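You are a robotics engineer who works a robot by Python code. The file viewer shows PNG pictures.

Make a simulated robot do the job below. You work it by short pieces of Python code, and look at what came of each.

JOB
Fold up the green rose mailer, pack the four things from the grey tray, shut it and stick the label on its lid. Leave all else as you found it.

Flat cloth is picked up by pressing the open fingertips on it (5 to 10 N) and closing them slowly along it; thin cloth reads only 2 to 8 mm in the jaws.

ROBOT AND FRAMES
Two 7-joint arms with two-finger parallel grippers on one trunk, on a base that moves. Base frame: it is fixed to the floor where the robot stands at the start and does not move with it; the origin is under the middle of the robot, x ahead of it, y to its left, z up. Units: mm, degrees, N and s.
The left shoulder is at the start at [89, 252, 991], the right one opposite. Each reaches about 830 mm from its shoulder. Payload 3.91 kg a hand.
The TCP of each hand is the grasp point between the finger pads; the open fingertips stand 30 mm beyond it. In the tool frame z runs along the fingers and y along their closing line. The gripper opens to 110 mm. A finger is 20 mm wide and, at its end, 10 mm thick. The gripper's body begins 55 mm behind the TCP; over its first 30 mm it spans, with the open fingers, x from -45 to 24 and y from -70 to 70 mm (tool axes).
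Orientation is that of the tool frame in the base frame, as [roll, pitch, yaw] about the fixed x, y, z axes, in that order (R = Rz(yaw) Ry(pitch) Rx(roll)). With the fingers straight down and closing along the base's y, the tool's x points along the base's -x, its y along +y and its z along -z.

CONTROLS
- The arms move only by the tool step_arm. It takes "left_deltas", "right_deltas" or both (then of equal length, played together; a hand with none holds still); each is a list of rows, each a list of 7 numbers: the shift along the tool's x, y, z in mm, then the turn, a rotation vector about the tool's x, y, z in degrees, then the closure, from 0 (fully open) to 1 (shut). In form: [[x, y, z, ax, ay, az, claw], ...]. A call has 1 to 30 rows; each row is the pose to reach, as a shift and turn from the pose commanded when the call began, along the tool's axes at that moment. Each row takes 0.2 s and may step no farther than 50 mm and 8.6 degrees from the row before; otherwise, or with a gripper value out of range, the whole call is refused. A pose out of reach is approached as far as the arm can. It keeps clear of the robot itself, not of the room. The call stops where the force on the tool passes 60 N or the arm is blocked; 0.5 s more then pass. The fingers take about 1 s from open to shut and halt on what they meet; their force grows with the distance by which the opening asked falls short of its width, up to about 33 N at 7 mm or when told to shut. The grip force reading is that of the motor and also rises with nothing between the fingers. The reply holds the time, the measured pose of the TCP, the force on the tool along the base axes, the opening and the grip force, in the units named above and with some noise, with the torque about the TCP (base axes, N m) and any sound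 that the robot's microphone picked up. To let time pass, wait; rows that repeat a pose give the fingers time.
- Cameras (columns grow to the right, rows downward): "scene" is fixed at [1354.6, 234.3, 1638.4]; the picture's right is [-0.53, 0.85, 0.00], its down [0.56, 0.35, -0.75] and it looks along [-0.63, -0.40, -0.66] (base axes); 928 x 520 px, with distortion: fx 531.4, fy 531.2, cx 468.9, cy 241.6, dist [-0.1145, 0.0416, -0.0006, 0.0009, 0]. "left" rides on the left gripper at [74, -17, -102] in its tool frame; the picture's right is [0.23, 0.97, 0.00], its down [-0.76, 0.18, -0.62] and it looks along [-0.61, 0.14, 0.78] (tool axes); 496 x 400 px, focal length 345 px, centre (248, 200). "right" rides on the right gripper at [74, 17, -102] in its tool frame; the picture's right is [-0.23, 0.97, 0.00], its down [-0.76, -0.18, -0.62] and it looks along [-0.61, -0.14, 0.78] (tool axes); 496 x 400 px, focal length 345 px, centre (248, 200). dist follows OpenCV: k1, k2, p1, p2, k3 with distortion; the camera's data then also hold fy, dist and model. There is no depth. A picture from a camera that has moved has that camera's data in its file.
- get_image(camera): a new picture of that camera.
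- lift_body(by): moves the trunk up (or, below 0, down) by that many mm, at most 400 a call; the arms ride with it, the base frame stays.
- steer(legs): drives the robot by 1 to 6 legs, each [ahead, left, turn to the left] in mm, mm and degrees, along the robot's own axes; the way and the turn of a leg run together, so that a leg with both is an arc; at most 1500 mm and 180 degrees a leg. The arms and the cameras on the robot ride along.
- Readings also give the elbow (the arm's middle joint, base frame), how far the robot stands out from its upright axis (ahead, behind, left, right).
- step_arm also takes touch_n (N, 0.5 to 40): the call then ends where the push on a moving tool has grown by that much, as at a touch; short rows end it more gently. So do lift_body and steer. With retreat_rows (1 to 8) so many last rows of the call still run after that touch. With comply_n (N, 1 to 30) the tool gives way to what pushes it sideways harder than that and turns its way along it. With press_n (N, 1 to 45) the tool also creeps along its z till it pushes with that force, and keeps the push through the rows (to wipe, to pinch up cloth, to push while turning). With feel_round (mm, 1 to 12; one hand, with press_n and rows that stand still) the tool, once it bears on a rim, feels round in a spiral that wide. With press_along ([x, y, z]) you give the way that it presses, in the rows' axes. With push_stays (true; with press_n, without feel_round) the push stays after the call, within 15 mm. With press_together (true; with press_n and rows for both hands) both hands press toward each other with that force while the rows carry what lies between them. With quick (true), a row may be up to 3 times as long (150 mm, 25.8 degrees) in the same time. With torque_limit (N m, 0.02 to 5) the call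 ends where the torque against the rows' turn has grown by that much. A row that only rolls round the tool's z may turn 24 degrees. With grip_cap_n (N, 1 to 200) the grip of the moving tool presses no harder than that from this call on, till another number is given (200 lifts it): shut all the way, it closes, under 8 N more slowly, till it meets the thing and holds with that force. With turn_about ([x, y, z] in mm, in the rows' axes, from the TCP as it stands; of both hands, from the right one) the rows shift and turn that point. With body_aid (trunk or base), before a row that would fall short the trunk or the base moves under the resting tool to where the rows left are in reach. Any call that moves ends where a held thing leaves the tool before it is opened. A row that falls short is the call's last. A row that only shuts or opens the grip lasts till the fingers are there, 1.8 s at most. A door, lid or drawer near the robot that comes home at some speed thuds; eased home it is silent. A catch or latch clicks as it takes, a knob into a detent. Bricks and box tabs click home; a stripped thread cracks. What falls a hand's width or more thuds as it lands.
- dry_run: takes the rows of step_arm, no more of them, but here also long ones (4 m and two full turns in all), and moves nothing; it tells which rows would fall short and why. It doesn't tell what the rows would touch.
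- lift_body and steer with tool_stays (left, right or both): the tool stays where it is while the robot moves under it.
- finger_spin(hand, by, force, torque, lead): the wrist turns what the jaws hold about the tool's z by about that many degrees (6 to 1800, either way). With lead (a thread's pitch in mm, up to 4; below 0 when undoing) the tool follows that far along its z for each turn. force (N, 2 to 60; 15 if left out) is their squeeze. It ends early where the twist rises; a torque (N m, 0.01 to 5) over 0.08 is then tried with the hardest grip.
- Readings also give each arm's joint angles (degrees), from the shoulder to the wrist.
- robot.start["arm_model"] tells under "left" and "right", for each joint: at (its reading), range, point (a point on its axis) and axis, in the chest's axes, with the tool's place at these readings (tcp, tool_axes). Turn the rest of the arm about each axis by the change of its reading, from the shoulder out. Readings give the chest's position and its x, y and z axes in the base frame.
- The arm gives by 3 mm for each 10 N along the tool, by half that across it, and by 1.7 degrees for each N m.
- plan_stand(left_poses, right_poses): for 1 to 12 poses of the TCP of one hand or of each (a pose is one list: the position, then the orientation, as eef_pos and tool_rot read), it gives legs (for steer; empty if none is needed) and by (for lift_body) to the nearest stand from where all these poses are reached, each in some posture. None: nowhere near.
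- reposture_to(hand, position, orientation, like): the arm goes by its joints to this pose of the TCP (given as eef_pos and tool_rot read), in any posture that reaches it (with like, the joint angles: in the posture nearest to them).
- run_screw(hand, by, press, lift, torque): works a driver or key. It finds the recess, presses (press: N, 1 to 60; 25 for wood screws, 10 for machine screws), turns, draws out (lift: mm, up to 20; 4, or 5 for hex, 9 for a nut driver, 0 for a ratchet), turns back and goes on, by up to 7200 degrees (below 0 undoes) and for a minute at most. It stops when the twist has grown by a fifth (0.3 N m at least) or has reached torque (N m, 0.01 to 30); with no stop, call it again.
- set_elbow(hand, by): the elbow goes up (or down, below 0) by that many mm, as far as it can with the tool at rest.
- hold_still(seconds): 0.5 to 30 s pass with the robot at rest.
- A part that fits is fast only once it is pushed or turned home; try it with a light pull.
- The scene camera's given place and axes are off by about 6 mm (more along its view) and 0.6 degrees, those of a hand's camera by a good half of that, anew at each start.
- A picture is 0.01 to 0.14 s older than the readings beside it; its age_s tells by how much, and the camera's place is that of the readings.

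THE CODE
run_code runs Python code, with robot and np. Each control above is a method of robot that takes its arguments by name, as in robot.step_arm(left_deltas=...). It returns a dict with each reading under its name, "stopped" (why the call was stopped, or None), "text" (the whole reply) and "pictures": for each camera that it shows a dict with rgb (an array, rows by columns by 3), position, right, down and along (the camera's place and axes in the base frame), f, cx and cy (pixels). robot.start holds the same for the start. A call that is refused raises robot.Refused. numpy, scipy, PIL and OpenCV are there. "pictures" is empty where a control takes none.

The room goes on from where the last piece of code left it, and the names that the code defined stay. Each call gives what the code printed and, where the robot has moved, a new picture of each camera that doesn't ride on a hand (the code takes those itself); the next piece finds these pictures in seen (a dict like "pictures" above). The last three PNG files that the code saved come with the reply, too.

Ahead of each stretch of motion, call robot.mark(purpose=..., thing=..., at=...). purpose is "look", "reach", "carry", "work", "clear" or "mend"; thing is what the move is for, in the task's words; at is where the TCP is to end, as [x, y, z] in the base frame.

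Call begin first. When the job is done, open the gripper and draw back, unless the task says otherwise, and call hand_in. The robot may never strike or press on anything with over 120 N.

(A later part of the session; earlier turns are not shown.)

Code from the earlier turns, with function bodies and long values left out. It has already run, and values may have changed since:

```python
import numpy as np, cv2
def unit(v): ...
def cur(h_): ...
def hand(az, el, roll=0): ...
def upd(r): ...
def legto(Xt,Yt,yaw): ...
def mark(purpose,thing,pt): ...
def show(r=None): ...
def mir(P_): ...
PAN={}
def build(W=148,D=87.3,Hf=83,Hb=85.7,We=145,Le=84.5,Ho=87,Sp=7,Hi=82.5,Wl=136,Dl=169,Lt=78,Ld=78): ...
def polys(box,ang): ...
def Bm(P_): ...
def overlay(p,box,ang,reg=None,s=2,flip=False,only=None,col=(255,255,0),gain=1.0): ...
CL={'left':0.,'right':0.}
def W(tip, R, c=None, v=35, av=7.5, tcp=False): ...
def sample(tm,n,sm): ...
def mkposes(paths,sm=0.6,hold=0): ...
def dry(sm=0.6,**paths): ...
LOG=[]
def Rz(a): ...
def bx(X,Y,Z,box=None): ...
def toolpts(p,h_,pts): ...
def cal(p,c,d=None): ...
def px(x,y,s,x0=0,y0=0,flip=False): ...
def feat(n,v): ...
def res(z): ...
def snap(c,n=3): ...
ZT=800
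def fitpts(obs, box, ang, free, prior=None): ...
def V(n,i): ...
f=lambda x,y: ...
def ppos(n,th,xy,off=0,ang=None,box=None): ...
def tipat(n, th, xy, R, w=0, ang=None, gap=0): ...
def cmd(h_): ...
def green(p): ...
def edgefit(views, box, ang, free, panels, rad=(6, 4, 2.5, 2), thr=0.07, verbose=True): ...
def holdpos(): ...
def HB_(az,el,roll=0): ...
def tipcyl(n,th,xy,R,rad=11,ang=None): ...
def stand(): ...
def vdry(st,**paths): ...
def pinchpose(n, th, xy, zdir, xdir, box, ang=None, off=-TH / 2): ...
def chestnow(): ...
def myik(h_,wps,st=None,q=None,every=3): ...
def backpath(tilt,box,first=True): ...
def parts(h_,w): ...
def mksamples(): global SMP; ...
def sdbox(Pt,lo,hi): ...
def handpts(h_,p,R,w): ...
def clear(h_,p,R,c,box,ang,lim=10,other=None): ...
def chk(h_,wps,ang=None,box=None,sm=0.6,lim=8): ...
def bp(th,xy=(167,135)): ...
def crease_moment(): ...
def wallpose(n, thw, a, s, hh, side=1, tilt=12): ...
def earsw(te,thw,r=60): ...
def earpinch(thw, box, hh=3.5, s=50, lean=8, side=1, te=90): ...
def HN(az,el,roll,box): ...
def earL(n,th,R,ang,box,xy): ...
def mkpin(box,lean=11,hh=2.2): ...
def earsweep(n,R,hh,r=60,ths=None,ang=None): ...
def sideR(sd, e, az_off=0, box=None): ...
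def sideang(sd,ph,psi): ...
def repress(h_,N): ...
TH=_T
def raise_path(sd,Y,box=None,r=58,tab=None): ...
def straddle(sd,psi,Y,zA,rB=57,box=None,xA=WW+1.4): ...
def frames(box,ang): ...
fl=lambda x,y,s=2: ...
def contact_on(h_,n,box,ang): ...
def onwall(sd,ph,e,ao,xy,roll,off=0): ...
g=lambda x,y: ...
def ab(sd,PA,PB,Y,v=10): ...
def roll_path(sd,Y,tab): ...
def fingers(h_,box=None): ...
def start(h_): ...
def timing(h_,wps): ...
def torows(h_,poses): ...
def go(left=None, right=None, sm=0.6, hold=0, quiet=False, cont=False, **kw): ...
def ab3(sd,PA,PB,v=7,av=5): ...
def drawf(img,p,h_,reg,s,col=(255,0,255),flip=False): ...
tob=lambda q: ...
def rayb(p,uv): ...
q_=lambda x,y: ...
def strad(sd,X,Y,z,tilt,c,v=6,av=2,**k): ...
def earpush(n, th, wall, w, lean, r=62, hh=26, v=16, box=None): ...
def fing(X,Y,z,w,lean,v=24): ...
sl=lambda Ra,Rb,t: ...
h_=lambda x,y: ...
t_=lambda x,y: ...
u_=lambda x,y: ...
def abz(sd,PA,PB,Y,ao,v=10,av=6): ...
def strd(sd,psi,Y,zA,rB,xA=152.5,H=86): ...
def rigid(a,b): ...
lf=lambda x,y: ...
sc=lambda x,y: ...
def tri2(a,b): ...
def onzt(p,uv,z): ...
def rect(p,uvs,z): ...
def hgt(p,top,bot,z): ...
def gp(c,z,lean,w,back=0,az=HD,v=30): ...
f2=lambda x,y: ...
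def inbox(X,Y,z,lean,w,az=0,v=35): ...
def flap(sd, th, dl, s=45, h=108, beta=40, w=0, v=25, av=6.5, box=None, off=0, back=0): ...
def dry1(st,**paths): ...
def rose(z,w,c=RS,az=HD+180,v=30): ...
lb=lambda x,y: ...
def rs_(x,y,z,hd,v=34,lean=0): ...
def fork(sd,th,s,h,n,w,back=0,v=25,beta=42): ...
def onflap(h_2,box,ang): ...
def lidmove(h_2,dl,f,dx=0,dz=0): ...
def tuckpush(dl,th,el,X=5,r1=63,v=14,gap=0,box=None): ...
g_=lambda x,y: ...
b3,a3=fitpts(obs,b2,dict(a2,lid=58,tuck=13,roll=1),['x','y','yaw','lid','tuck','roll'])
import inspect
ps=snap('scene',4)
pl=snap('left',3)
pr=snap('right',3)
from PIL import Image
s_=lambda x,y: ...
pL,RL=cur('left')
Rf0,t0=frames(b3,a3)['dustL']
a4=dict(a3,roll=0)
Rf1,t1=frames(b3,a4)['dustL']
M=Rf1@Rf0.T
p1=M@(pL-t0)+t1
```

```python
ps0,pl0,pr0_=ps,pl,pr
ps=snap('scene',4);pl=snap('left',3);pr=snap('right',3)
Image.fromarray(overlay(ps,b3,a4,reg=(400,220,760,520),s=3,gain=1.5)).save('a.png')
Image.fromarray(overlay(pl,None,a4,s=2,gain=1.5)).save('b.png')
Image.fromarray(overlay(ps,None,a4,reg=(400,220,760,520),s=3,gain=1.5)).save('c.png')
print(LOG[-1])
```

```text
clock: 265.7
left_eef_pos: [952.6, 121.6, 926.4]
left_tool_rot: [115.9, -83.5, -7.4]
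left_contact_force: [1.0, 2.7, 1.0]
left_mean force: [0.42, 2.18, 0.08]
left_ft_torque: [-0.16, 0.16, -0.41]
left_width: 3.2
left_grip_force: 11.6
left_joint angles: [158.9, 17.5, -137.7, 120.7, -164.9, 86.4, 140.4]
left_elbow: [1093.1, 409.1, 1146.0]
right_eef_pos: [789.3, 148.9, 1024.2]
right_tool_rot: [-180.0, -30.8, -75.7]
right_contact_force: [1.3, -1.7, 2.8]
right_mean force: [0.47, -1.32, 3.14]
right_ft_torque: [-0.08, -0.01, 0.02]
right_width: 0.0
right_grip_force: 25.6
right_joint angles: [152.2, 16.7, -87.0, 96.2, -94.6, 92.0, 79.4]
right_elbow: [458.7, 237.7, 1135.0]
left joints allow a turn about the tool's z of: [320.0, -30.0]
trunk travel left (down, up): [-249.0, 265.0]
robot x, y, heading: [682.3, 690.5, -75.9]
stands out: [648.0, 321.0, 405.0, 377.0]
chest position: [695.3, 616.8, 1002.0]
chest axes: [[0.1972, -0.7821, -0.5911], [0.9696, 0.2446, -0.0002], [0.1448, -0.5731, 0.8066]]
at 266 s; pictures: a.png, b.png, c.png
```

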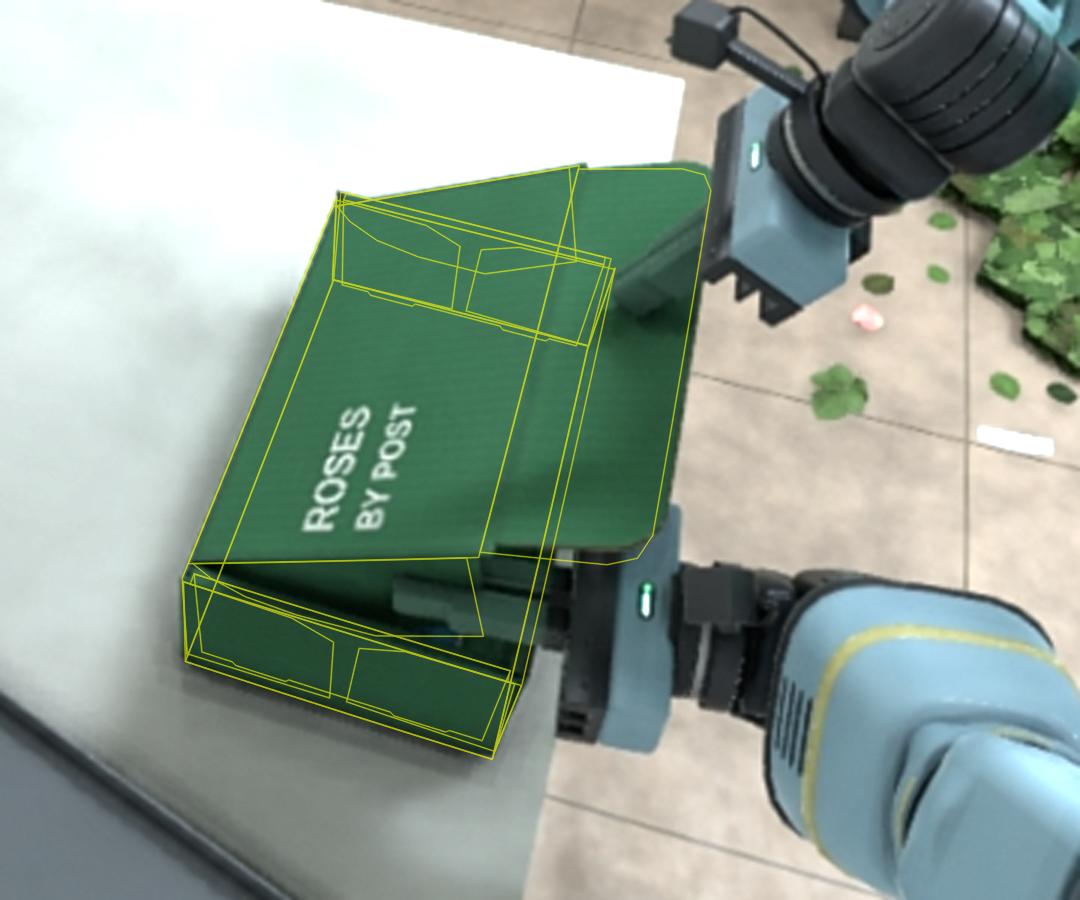

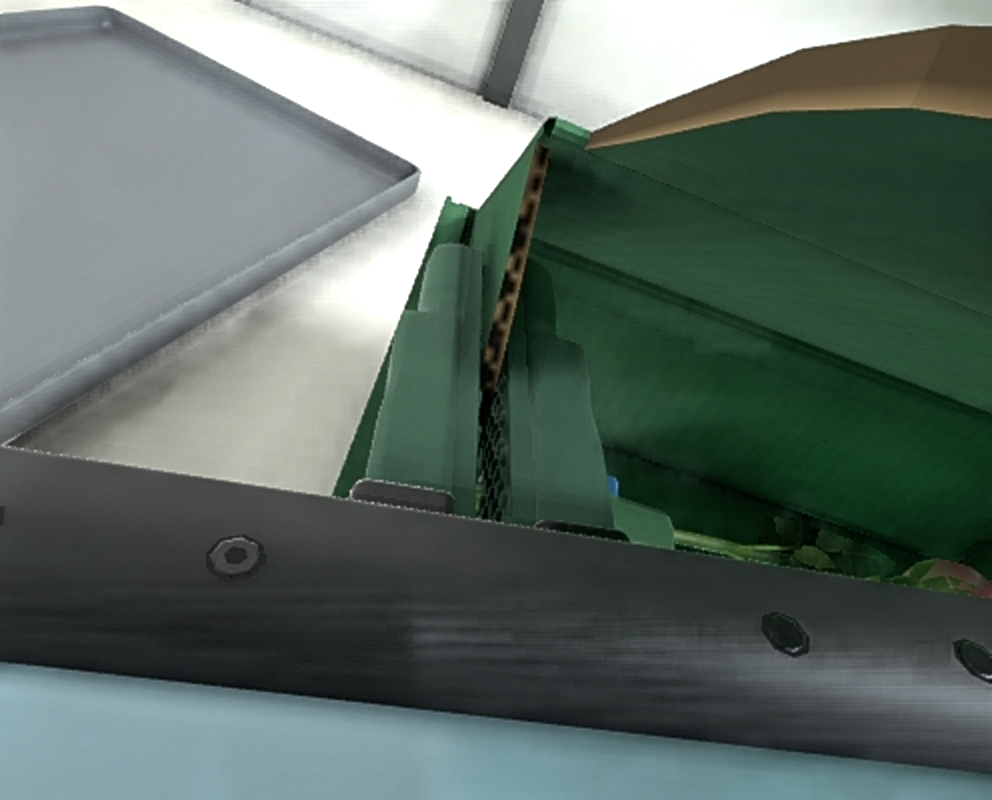

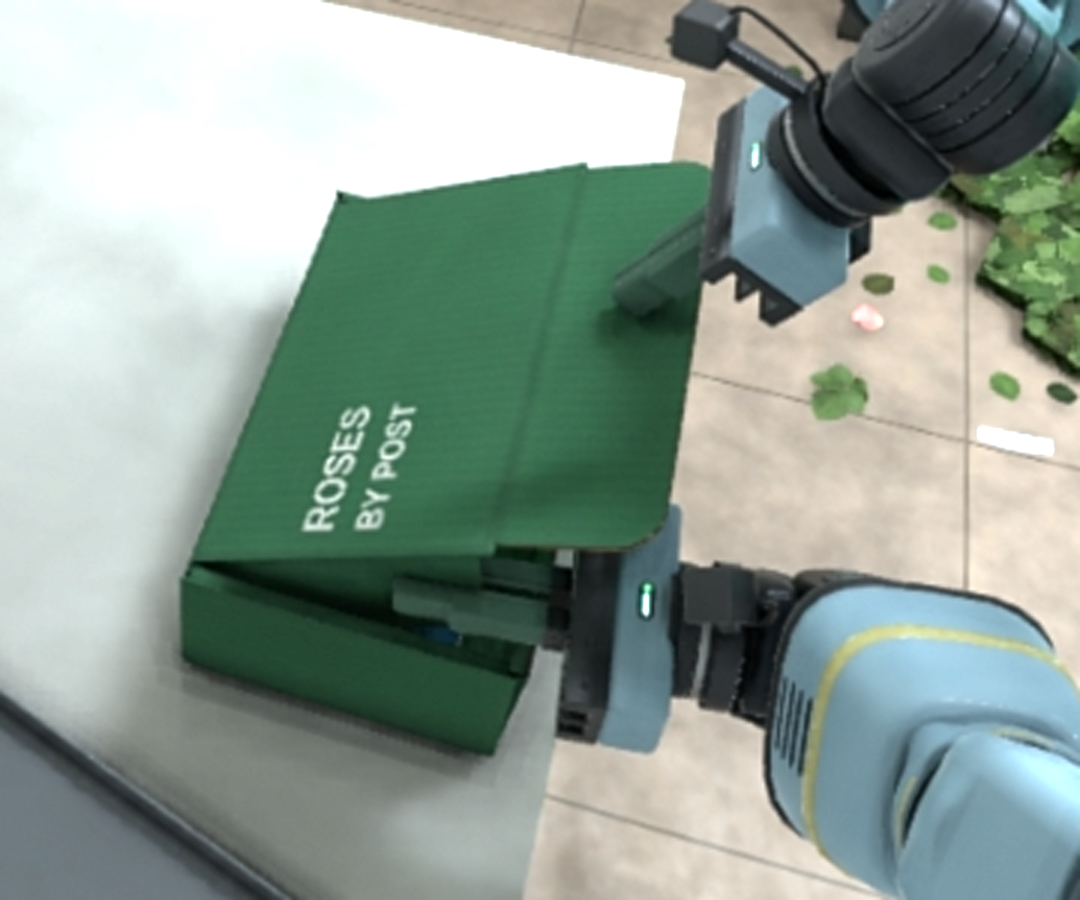

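```python
TH_=TH
obs=[(ps,'lid',(-136.3,341.9),s_(495,553)),(ps,'lid',(136.3,341.9),s_(586,164)),(pl,'lid',(-136.3,341.9),h_(586,134))]
b4,a5=edgefit([ps],b3,dict(a4,roll=0.8,tuck=5,lid=60),['x','y','yaw','roll','lid','tuck'],['lid','tuck','back','outL','front'],rad=(4,3,2,2))
print(tri2((ps,s_(183,577)),(pl,h_(448,199))),tri2((ps,s_(495,553)),(pl,h_(590,135))))
for nm,uv in dict(blb=s_(183,658),flb=s_(492,754)).items(): print(nm,onzt(ps,uv,0),onzt(ps,uv,4))
print(onzt(ps,s_(338,191),88))
Image.fromarray(overlay(ps,b4,a5,reg=(400,220,760,520),s=3,gain=1.5)).save('a.png')
Image.fromarray(overlay(pl,b4,a5,s=2,gain=1.5)).save('b.png')
Image.fromarray(overlay(pr,b4,a5,s=2,gain=1.0)).save('c.png')
print(contact_on('right','tuck',b4,a5))
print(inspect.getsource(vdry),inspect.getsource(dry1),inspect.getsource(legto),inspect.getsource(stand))
```

```text
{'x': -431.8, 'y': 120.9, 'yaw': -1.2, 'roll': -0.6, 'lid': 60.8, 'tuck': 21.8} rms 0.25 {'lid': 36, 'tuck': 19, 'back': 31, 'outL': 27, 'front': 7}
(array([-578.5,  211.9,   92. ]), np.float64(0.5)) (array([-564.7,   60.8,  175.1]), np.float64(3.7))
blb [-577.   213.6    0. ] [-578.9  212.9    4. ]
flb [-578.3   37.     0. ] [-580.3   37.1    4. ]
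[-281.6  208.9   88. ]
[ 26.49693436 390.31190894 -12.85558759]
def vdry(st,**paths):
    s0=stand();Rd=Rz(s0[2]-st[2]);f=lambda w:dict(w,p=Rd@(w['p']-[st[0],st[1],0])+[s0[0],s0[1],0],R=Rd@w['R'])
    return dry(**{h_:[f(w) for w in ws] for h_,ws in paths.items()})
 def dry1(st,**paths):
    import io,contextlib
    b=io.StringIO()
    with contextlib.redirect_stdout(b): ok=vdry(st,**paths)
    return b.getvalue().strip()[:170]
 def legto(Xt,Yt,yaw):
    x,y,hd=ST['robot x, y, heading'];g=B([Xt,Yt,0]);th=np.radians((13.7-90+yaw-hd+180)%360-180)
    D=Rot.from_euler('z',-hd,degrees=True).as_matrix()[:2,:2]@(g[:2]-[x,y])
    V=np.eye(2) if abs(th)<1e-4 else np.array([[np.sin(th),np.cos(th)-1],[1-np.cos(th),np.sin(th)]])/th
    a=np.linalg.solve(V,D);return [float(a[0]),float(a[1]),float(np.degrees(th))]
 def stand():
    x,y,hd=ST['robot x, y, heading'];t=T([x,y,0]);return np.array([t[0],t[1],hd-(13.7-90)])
at 266 s; pictures: a.png, b.png, c.png
```

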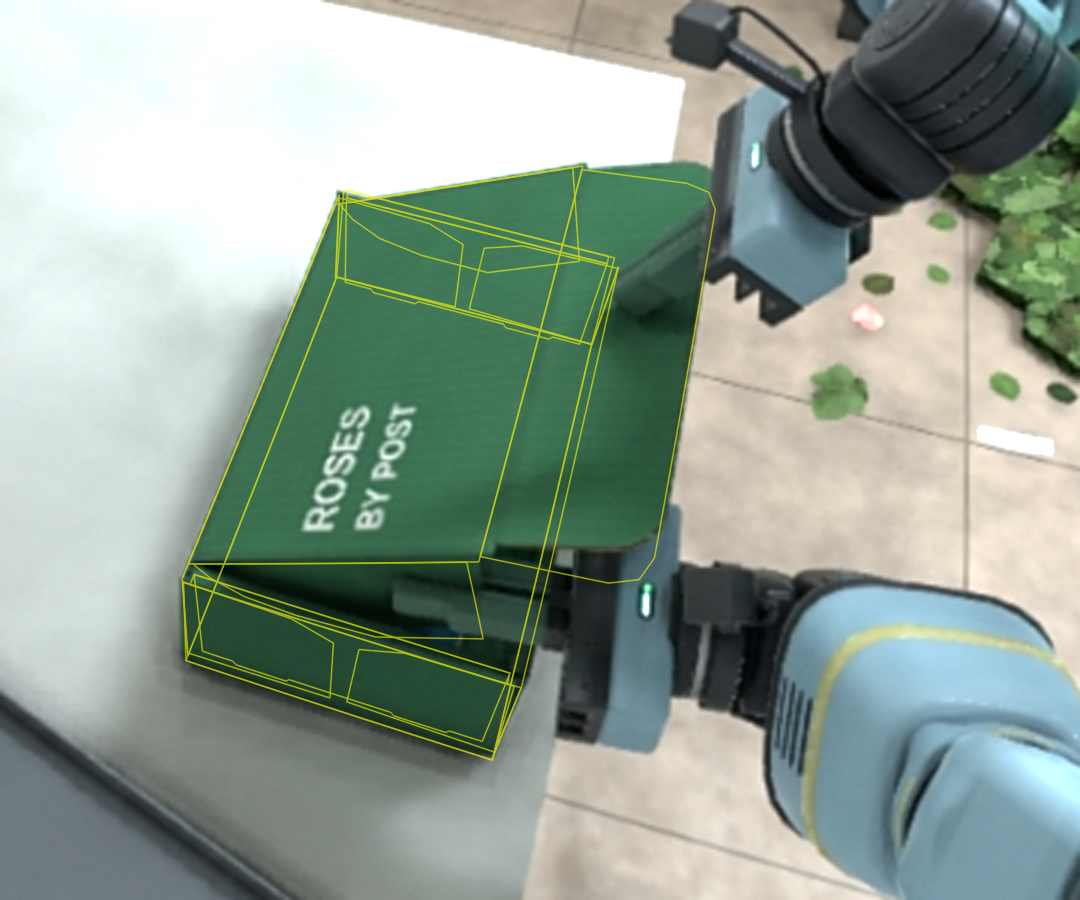

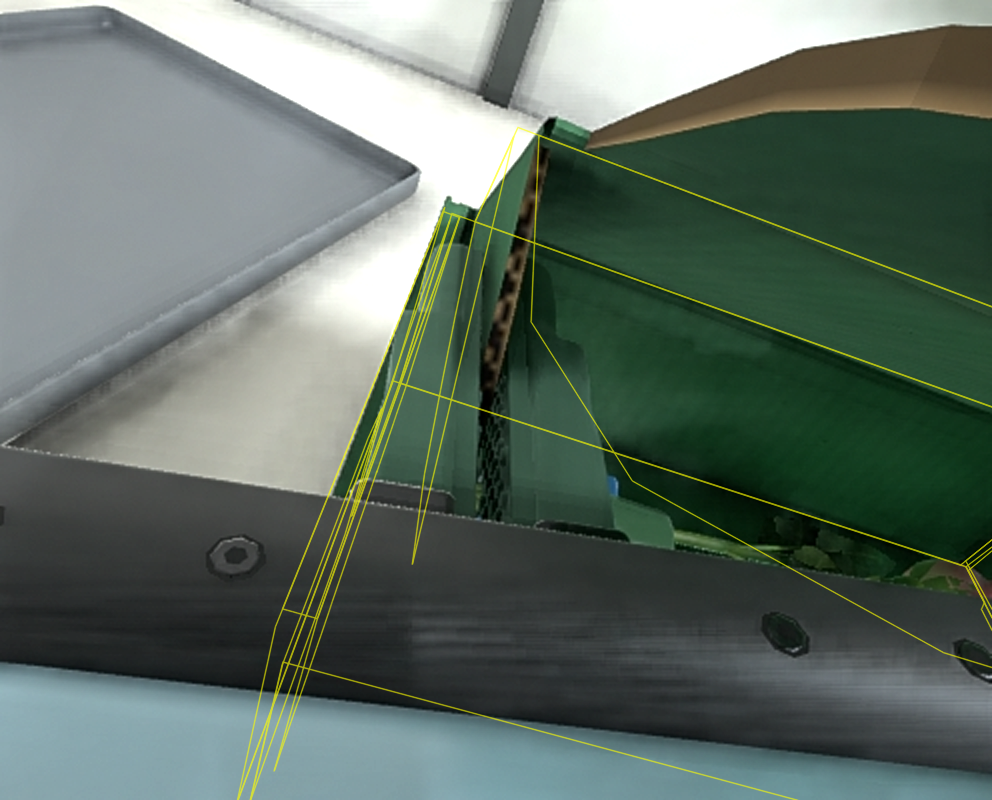

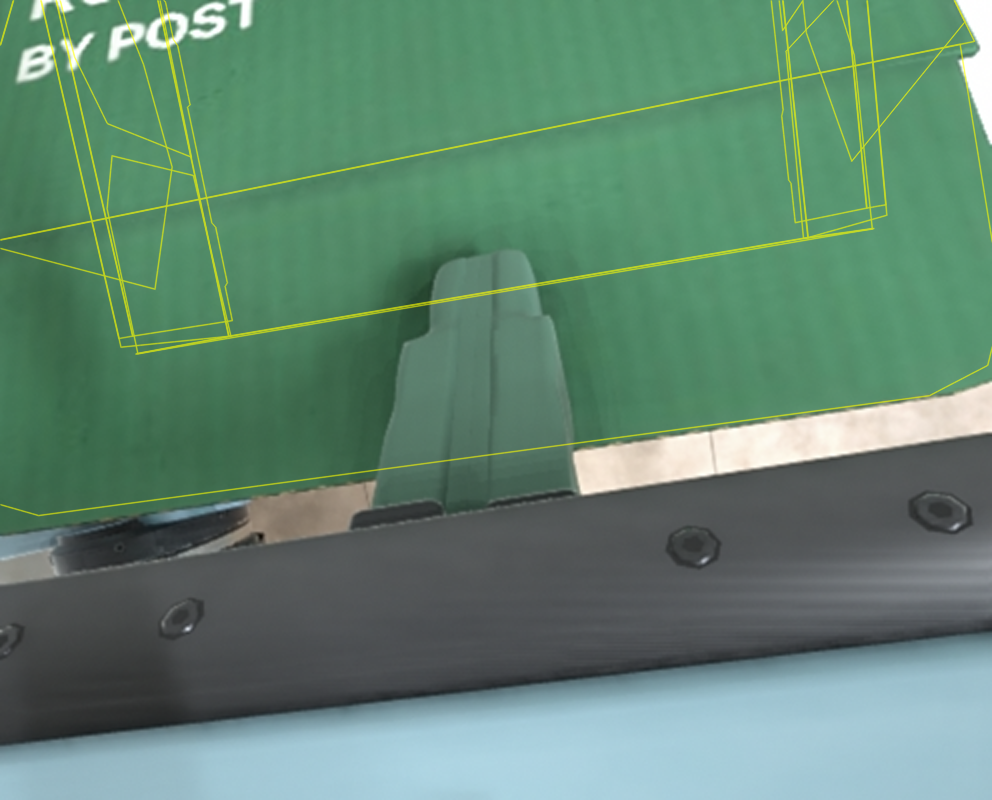

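```python
BOX=[-431.0,122.0,-0.8,801.35];ANG=dict(a4,roll=0,lid=59.5,tuck=6,dustL=90,dustR=88)
pL,RL=cur('left');tipL=pL+30*RL[:,2]-[0,0,ZT]
cw=lambda w:1-w/110
LP=[W(tipL+[-3,0,0],RL,cw(26),v=2,av=3),
    W(tipL+[-4,-66,2],RL,cw(26),v=25),
    W(tipL+[-55,-80,15],hand(0,12),cw(30),v=30),
    W([-650,25,190],hand(0,45),cw(60),v=35),
    W([-640,40,245],hand(0,80),cw(80),v=35)]
chk('left',LP,lim=8)
print(dry(left=LP))
def backstop(gap=0,z=55,w=80): return W(bx(0,103.7+gap,z),Rz(BOX[2])@hand(0,90),cw(w))
def tipat(dl,th,r=78,n=-1.55,X=0):
    Rf,t=frames(BOX,dict(ANG,lid=dl,tuck=th))['tuck'];return Rf@[X,341.9+r,n]+t-[0,0,ZT]
def edgepush(dl,th,el,xo=-4,X=0,gap=0,v=8):
    R_=Rz(BOX[2])@hand(0,el);C=tipat(dl,th,n=-TH,X=X);return W(C-R_[:,0]*xo-gap*R_[:,2],R_,1.0,v=v,av=5)
for st in [(-400,-420,0),(-400,-435,0),(-380,-420,0),(-420,-420,0)]:
    print(st,'L',dry1(st,left=[W([-606,161,245],hand(0,80),cw(80)),backstop(15,140),backstop()]))
    print('   R',dry1(st,right=[edgepush(59,6,45),edgepush(59,60,40),tuckpush(60,103,45,X=0),tuckpush(68,102,60,X=0)]))
```

```text
0 [-135.  -20.  125.] {'fing:dustL': 2}
dry 16 every row is in reach
True
(-400, -420, 0) L dry 20 every row is in reach
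   R dry 36 right hand would fall short: row 12, 13, 14, 15, 16, 17, 18, 19, 20, 21, 22, 23 (row 12: the arm would meet the robot's body; short by 7.0 mm and 1.0 degrees; anot
(-400, -435, 0) L dry 20 every row is in reach
   R dry 34 right hand would fall short: row 12, 13, 14, 15, 16, 17, 18, 19, 20, 21, 30 (row 12: the arm would meet the robot's body; short by 9.0 mm and 1.0 degrees; the last
(-380, -420, 0) L dry 20 every row is in reach
   R dry 37 right hand would fall short: row 12, 13, 14, 15, 16, 17, 18, 19, 20, 21, 22, 23, 28, 29, 30 (row 12: the arm would meet the robot's body; short by 14.0 mm and 1.0 
(-420, -420, 0) L dry 20 every row is in reach
   R dry 35 right hand would fall short: row 12, 13, 14, 15, 16, 17, 18, 19, 20, 21, 22 (row 12: the arm would meet the robot's body; short by 9.0 mm and 1.0 degrees; another
at 266 s; pictures: scene
```

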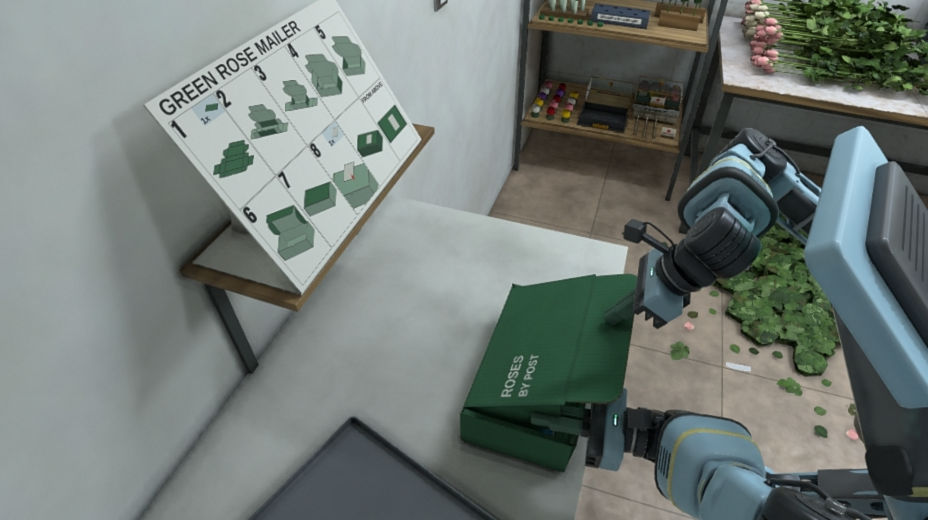

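```python
def rp(X=0): return [edgepush(59,6,50,X=X,v=40),edgepush(59,35,43,X=X,v=40),edgepush(59,65,42,X=X,v=40),tuckpush(60,103,47,X=X,v=40),tuckpush(68,102,60,X=X,v=40)]
for st in [(-435,-460,0),(-435,-480,0),(-470,-450,0),(-500,-440,0),(-450,-480,-10),(-470,-470,-10),(-470,-490,-15),(-500,-480,-15),(-434,-500,-15)]:
    d=np.array(st[:2])+Rz(st[2])[:2,:2]@[-252,89]
    print(st,round(np.linalg.norm(np.r_[d,191]-bx(0,104,275))),'L',dry1(st,left=[W([-606,161,245],hand(0,80),cw(80)),backstop(15,140),backstop()])[:120])
    print('   R',dry1(st,right=rp())[:150])
```

```text
(-435, -460, 0) 656 L dry 20 left hand would fall short: row 16, 17, 18, 19, 20 (row 16: the arm would meet the robot's body; short by 26.0 mm
   R dry 9 right hand would fall short: row 3 (row 3: the arm would meet the robot's body; short by 4.0 mm and 0.0 degrees; another posture of the arm reac
(-435, -480, 0) 674 L dry 20 left hand would fall short: row 15, 16, 17, 18, 19, 20 (row 15: the arm is stretched; short by 22.0 mm and 1.0 de
   R dry 8 every row is in reach
(-470, -450, 0) 661 L dry 20 left hand would fall short: row 16, 17, 18, 19, 20 (row 16: the arm is stretched; short by 35.0 mm and 2.0 degree
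   R dry 9 every row is in reach
(-500, -440, 0) 666 L dry 20 left hand would fall short: row 15, 16, 17, 18, 19, 20 (row 15: the arm would meet the robot's body; short by 12.
   R dry 9 every row is in reach
(-450, -480, -10) 633 L dry 20 left hand would fall short: row 17, 18 (row 17: the arm is stretched; short by 15.0 mm and 1.0 degrees; another p
   R dry 9 right hand would fall short: row 6, 7, 8, 9 (row 6: the arm would meet the other arm; short by 29.0 mm and 1.0 degrees; the last pose is in reac
(-470, -470, -10) 633 L dry 20 left hand would fall short: row 17, 18 (row 17: the arm is stretched; short by 14.0 mm and 1.0 degrees; another p
   R dry 9 right hand would fall short: row 7, 8, 9 (row 7: the arm would meet the other arm; short by 17.0 mm and 3.0 degrees; the last pose is in reach w
(-470, -490, -15) 628 L dry 20 left hand would fall short: row 17, 18 (row 17: the arm is stretched; short by 5.0 mm and 0.0 degrees; another po
   R dry 10 right hand would fall short: row 6, 7, 8, 9, 10 (row 6: the arm would meet the other arm; short by 31.0 mm and 2.0 degrees; the last pose is in
(-500, -480, -15) 632 L dry 20 left hand would fall short: row 17, 18 (row 17: the arm is stretched; short by 11.0 mm and 0.0 degrees; another p
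   R dry 9 right hand would fall short: row 7, 8, 9 (row 7: the arm would meet the other arm; short by 27.0 mm and 4.0 degrees; the last pose is in reach w
(-434, -500, -15) 623 L dry 20 every row is in reach
   R dry 10 right hand would fall short: row 4, 5, 6, 7, 8, 9, 10 (row 4: the arm would meet the robot's body; short by 4.0 mm and 0.0 degrees; the last po
at 266 s; pictures: scene
```

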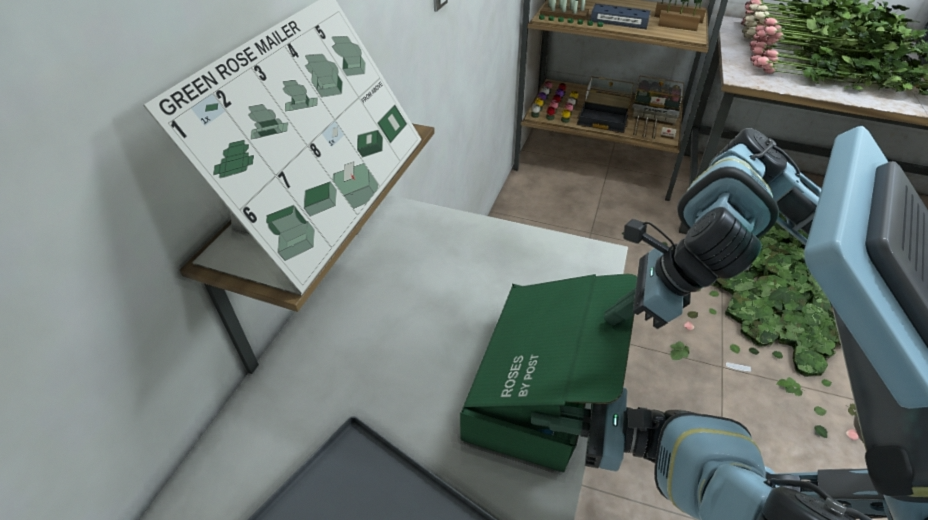

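```python
def backstop(gap=0,up=0,w=96,el=78,X=0,v=35):
    R_=Rz(BOX[2])@hand(0,el);C=bx(X,92.7+gap,86+up)     # hinge edge touches the fingers' side 30 mm above their tips
    return W(C+11*R_[:,0]+30*R_[:,2],R_,cw(w),v=v)
print(clear('left',backstop()['p'],backstop()['R'],cw(96),BOX,dict(ANG,lid=50),25))
for st in [(-435,-460,0),(-450,-455,0),(-460,-450,0),(-450,-465,-5),(-460,-460,-5),(-440,-470,-6)]:
    d=np.array(st[:2])+Rz(st[2])[:2,:2]@[-252,89];b_=backstop()
    print(st,round(np.linalg.norm(np.r_[d,991]-(b_['p']-190*b_['R'][:,2]))),'L',dry1(st,left=[W([-606,161,245],hand(0,78),cw(80)),backstop(15,85),backstop()])[:120])
    print('   R',dry1(st,right=rp(25))[:150])
```

```text
{'fing:back': 3, 'fing:lid': 3, 'body:lid': 9}
(-435, -460, 0) 619 L dry 19 left hand would fall short: row 16, 17, 18, 19 (row 16: the arm would meet the robot's body; short by 3.0 mm and 
   R dry 9 every row is in reach
(-450, -455, 0) 621 L dry 19 left hand would fall short: row 16, 17, 18, 19 (row 16: the arm would meet the robot's body; short by 10.0 mm and
   R dry 9 every row is in reach
(-460, -450, 0) 621 L dry 19 left hand would fall short: row 16, 17, 18, 19 (row 16: the arm would meet the other arm; short by 14.0 mm and 0.
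   R dry 9 every row is in reach
(-450, -465, -5) 607 L dry 19 every row is in reach
   R dry 9 every row is in reach
(-460, -460, -5) 607 L dry 19 every row is in reach
   R dry 9 every row is in reach
(-440, -470, -6) 602 L dry 19 every row is in reach
   R dry 9 every row is in reach
at 266 s; pictures: scene
```

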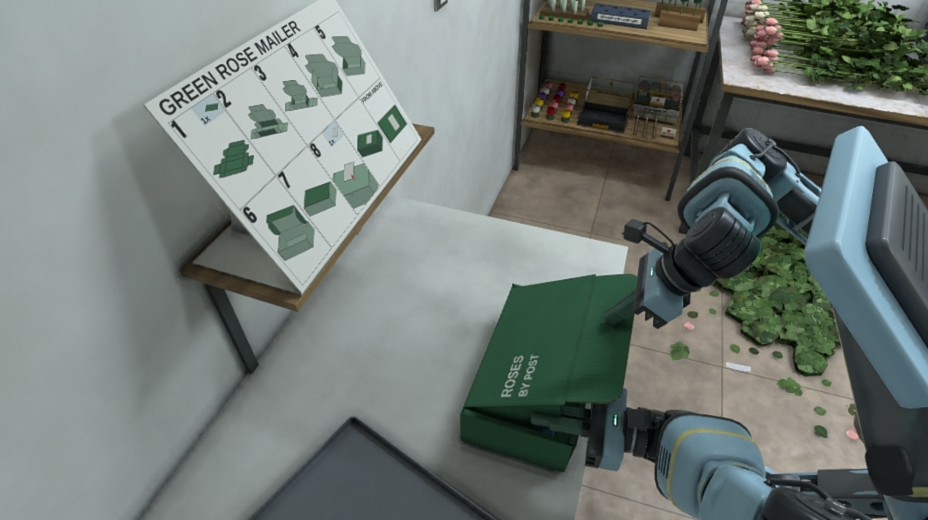

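```python
LP[-2]=W([-648,35,190],hand(0,45),cw(60),v=35)
LP[-1]=W([-625,85,240],hand(-3,76),cw(96),v=35)
chk('left',LP,lim=12)
mark('clear','green rose mailer',LP[-1]['p'])
r=go(left=LP,hold=2,grip_cap_n=200)
```

```text
0 [-135.  -20.  125.] {'fing:dustL': 2}
1 [-136.  -32.  125.] {'fing:dustL': 8}
2 [-136.  -54.  126.] {'fing:dustL': 11}
left tcp [-621.7   79.8 1069.1] tip [-621.7   86.8  239.9] z [-0.    0.23 -0.97] F [-0.5 -0.6 -0.1] w 96.2 g 0.0 q [156  27 -93  71 -77  99  41]
right tcp [-409.1   10.4 1023.7] tip [-409.2   25.7  197.9] z [-0.01  0.51 -0.86] F [0.6 0.7 0.9] w 0.0 g 25.5 q [152  17 -87  96 -95  92  79]
t 269.7 ['left_mean force: [-0.03, -0.51, 0.04]', 'right_mean force: [0.25, -0.47, 0.98]', "left joints allow a turn about the tool's z of: [210.0, -130.0]"]
at 270 s; pictures: scene
```

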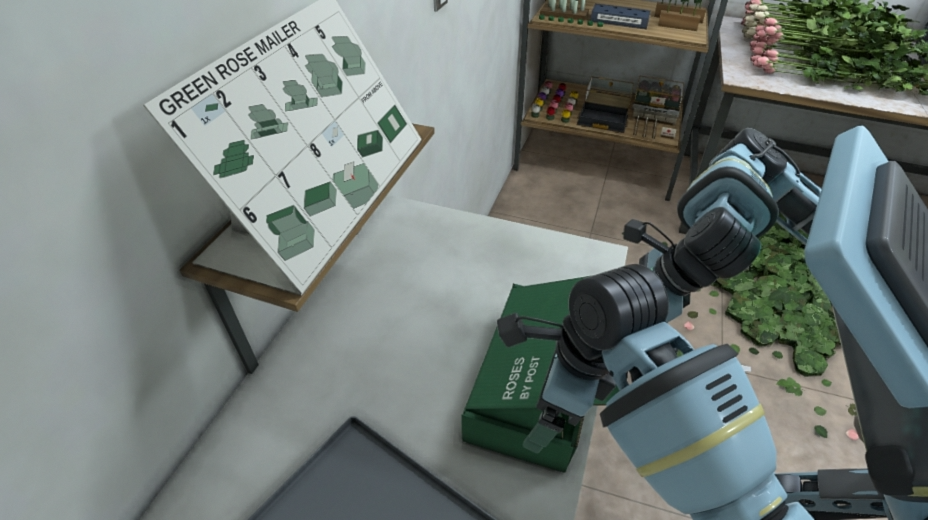

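```python
mark('reach','green rose mailer',backstop()['p'])
r=upd(robot.steer(legs=[legto(-448,-465,-5)],tool_stays='right'));show(r);print(stand())
ps=snap('scene',4);pl=snap('left',3);pr=snap('right',3)
Image.fromarray(overlay(ps,BOX,ANG,reg=(400,220,760,520),s=3,gain=1.5)).save('a.png')
Image.fromarray(overlay(pl,BOX,ANG,s=2,gain=1.0)).save('b.png')
Image.fromarray(overlay(pr,BOX,ANG,s=2,gain=1.0)).save('c.png')
```

```text
left tcp [-578.2  172.5 1069.7] tip [-577.5  179.6  240.5] z [ 0.02  0.23 -0.97] F [ 0.9 -0.5  0.2] w 96.2 g 0.0 q [156  27 -93  71 -77  99  41]
right tcp [-409.3   12.3 1021.7] tip [-409.5   27.8  196. ] z [-0.01  0.52 -0.86] F [-0.8  0.4  0.6] w 0.0 g 25.7 q [154  15 -83 107 -92  94  88]
t 272.2 []
[-441.25092127 -463.17261844   -4.8       ]
at 272 s; pictures: scene, a.png, b.png, c.png
```

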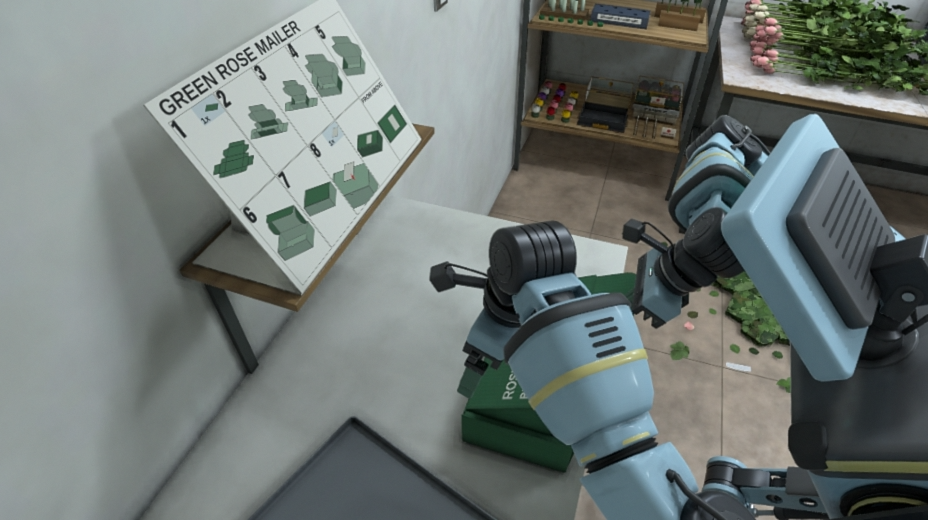

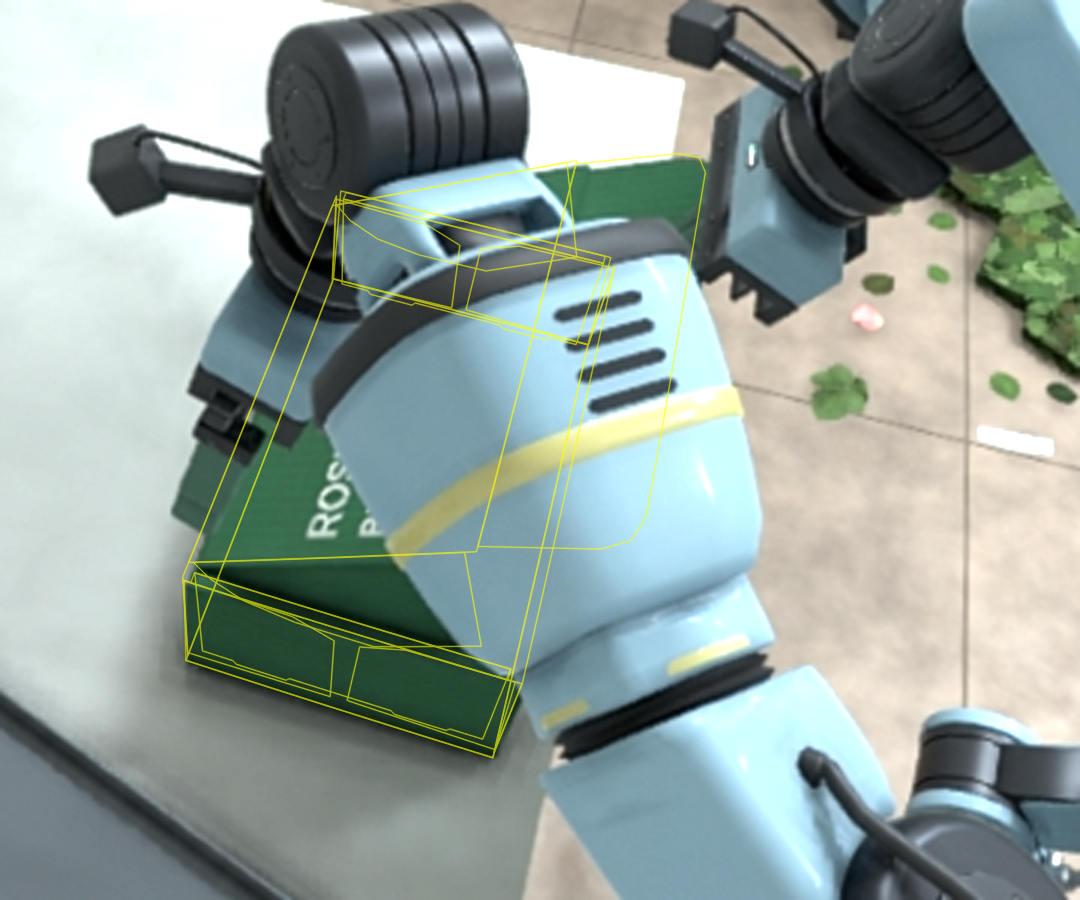

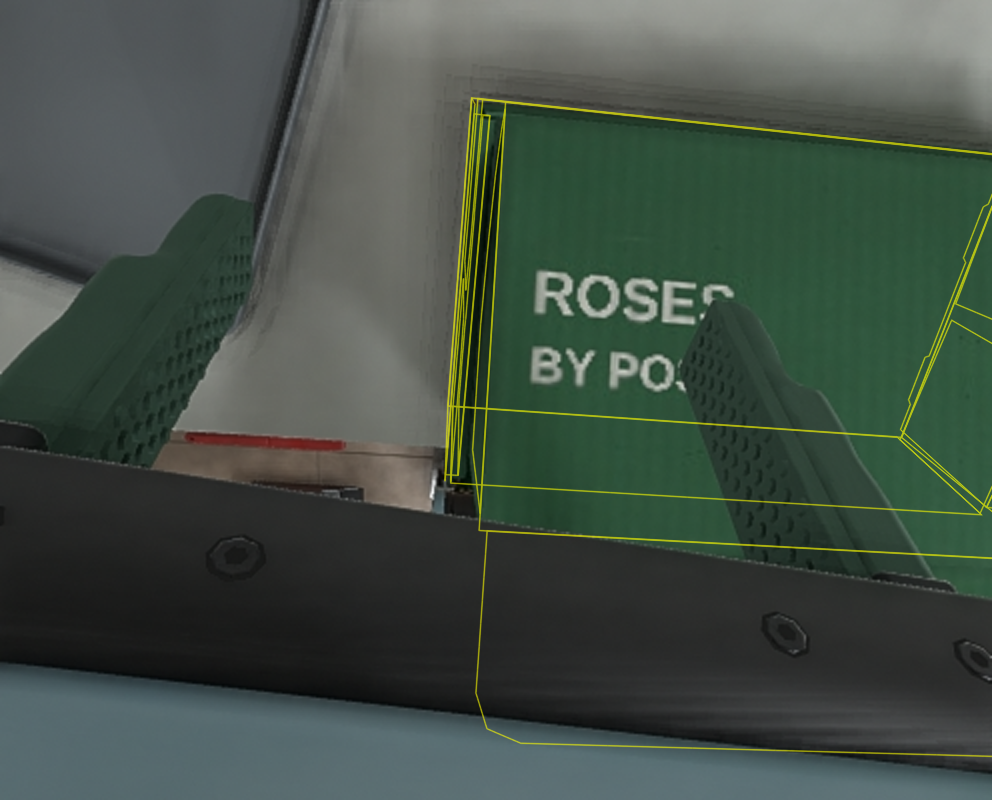

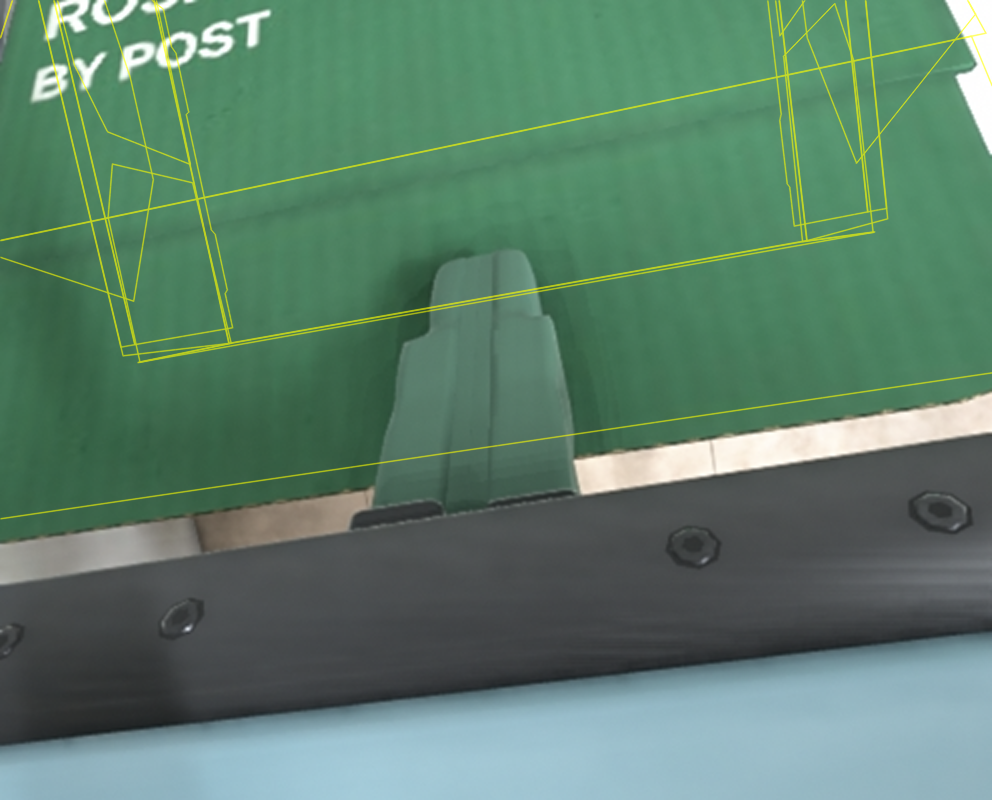

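```python
print(TH,contact_on('right','tuck',BOX,ANG))
Image.fromarray(overlay(ps,None,ANG,reg=(570,255,650,315),s=12,gain=1.3)).save('a.png')
Image.fromarray(overlay(pr,None,ANG,reg=(416,0,496,90),s=10)).save('b.png')
```

```text
1.35 [ 22.68171275 391.27877458   6.17811932]
at 272 s; pictures: a.png, b.png
```

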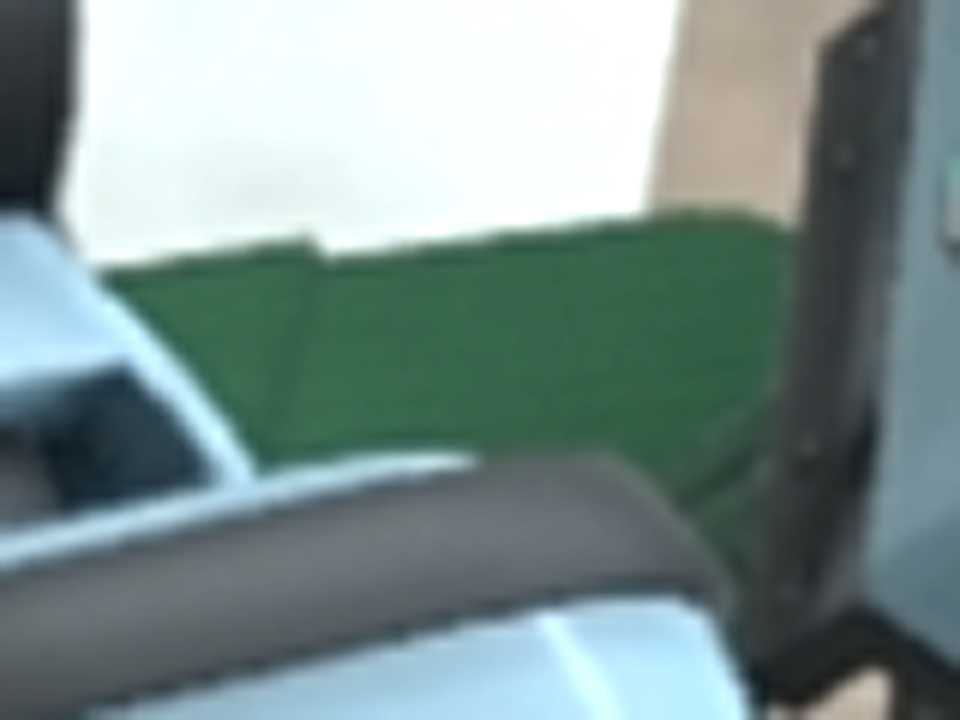

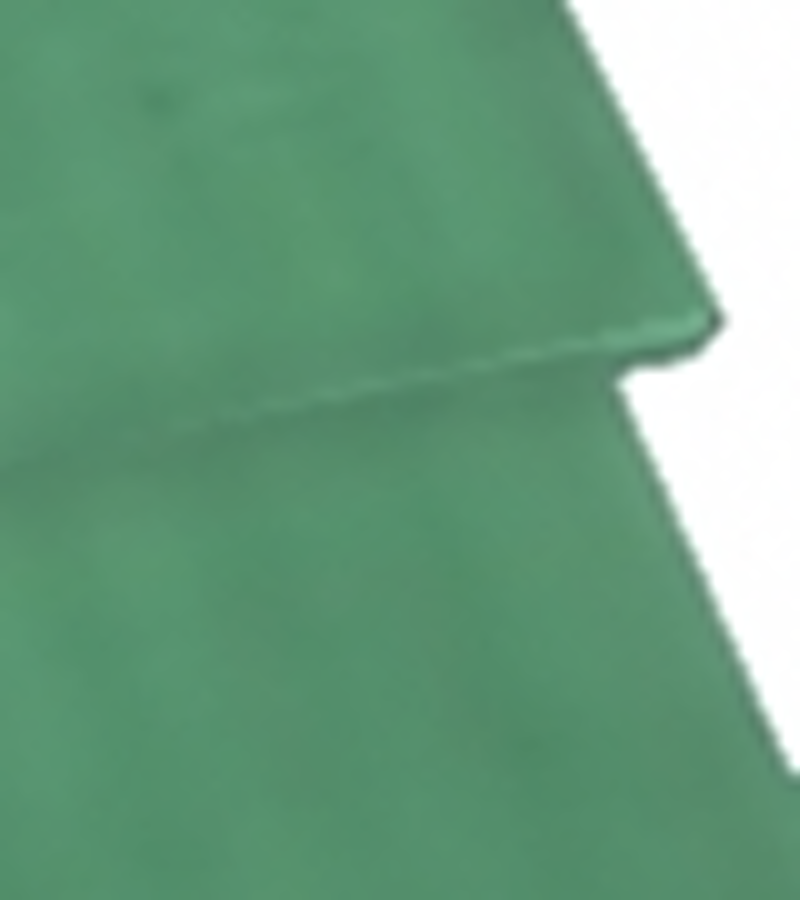

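```python
z12=lambda x,y:(570+(x+.5)/12-.5,255+(y+.5)/12-.5);z10=lambda x,y:(416+(x+.5)/10-.5,(y+.5)/10-.5)
cr,e=tri2((pr,z10(615,378)),(ps,z12(328,262)));print(cr,e,tob(cr+[0,0,ZT]))
hg=tob(frames(BOX,ANG)['lid'][0]@[0,172.6,0]+frames(BOX,ANG)['lid'][1]);print('hinge',hg)
q=tob(cr+[0,0,ZT]);print('len',np.hypot(*(q-hg)[1:]),'ang',np.degrees(np.arctan2(q[2]-hg[2],q[1]-hg[1]))-88.7)
pR,RR=cur('right');ct=pR+30*RR[:,2]-9*RR[:,0];print('contact',tob(ct))
# tuck edge: ray from the right camera meets the plane through crease and contact
c_=tob(ct);d_=unit((c_-q)[1:]);print('tuck dir',np.degrees(np.arctan2(d_[1],d_[0])))
for uv in [h_(250,503),h_(600,457),h_(950,402)]:
    o,d=rayb(pr,uv);ob=tob(o);db=Rz(-BOX[2])@d
    t=np.linalg.solve(np.array([db[1:],-d_]).T,(q-ob)[1:]);print((ob+t[0]*db).round(1),t[1])
```

```text
[-305.5   56.7  180.5] 1.3 [126.4 -63.5 180.5]
hinge [-0.  89.5 86.3]
len 179.67370425301527 ang 59.6799631270613
contact [  23.  -101.6  191.4]
tuck dir 164.03474421095981
[ -46.1 -131.6  200. ] 70.83622233228418
[  37.4 -132.4  200.2] 71.67784301515603
[ 110.2 -131.3  199.9] 70.56694003729332
at 272 s; pictures: none, as the robot has not moved
```

```python
LL,LT=173.0,77.0
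dL=LL-169.3
PAN['lid']['poly'][2:,1]+=dL
PAN['tuck']['poly'][:,1]+=dL;PAN['tuck']['poly'][2:,1]-=1;PAN['tuck']['hp']=PAN['tuck']['hp']+[0,dL,0];SMP['tuck']=SMP['tuck']+[0,dL,0]
ANG.update(lid=61.5,tuck=6)
LP=[backstop(22,95,X=-35,v=40),backstop(12,35,X=0,v=30),backstop(7,0,X=5,v=20),backstop(0.5,0,X=5,v=5)]
chk('left',LP,lim=6);dry(left=LP)
mark('reach','green rose mailer',LP[-1]['p'])
r=go(left=LP,hold=2)
ps=snap('scene',3);pl=snap('left',3);pr=snap('right',3)
Image.fromarray(overlay(pl,BOX,ANG,s=2,gain=1.0)).save('b.png')
Image.fromarray(overlay(pr,BOX,ANG,s=2,gain=1.0,only=['lid','tuck'])).save('c.png')
```

```text
9 [  5. 110.  59.] {'fing:back': 4, 'fing:lid': 4}
dry 10 every row is in reach
left tcp [-421.9  224.9  887.4] tip [-421.9  231.2   58.1] z [ 0.    0.21 -0.98] F [0.4 1.1 0.2] w 96.2 g 0.0 q [138   3 -99  51 -85  84  51]
right tcp [-409.5   12.3 1021.9] tip [-409.6   27.8  196.2] z [-0.    0.52 -0.86] F [-0.1  0.7  0.8] w 0.0 g 25.9 q [154  15 -83 107 -92  94  88]
t 275.2 ['left_mean force: [0.06, 0.12, -0.4]', 'right_mean force: [0.25, -0.41, 0.72]', "left joints allow a turn about the tool's z of: [220.0, -120.0]"]
at 275 s; pictures: scene, b.png, c.png
```

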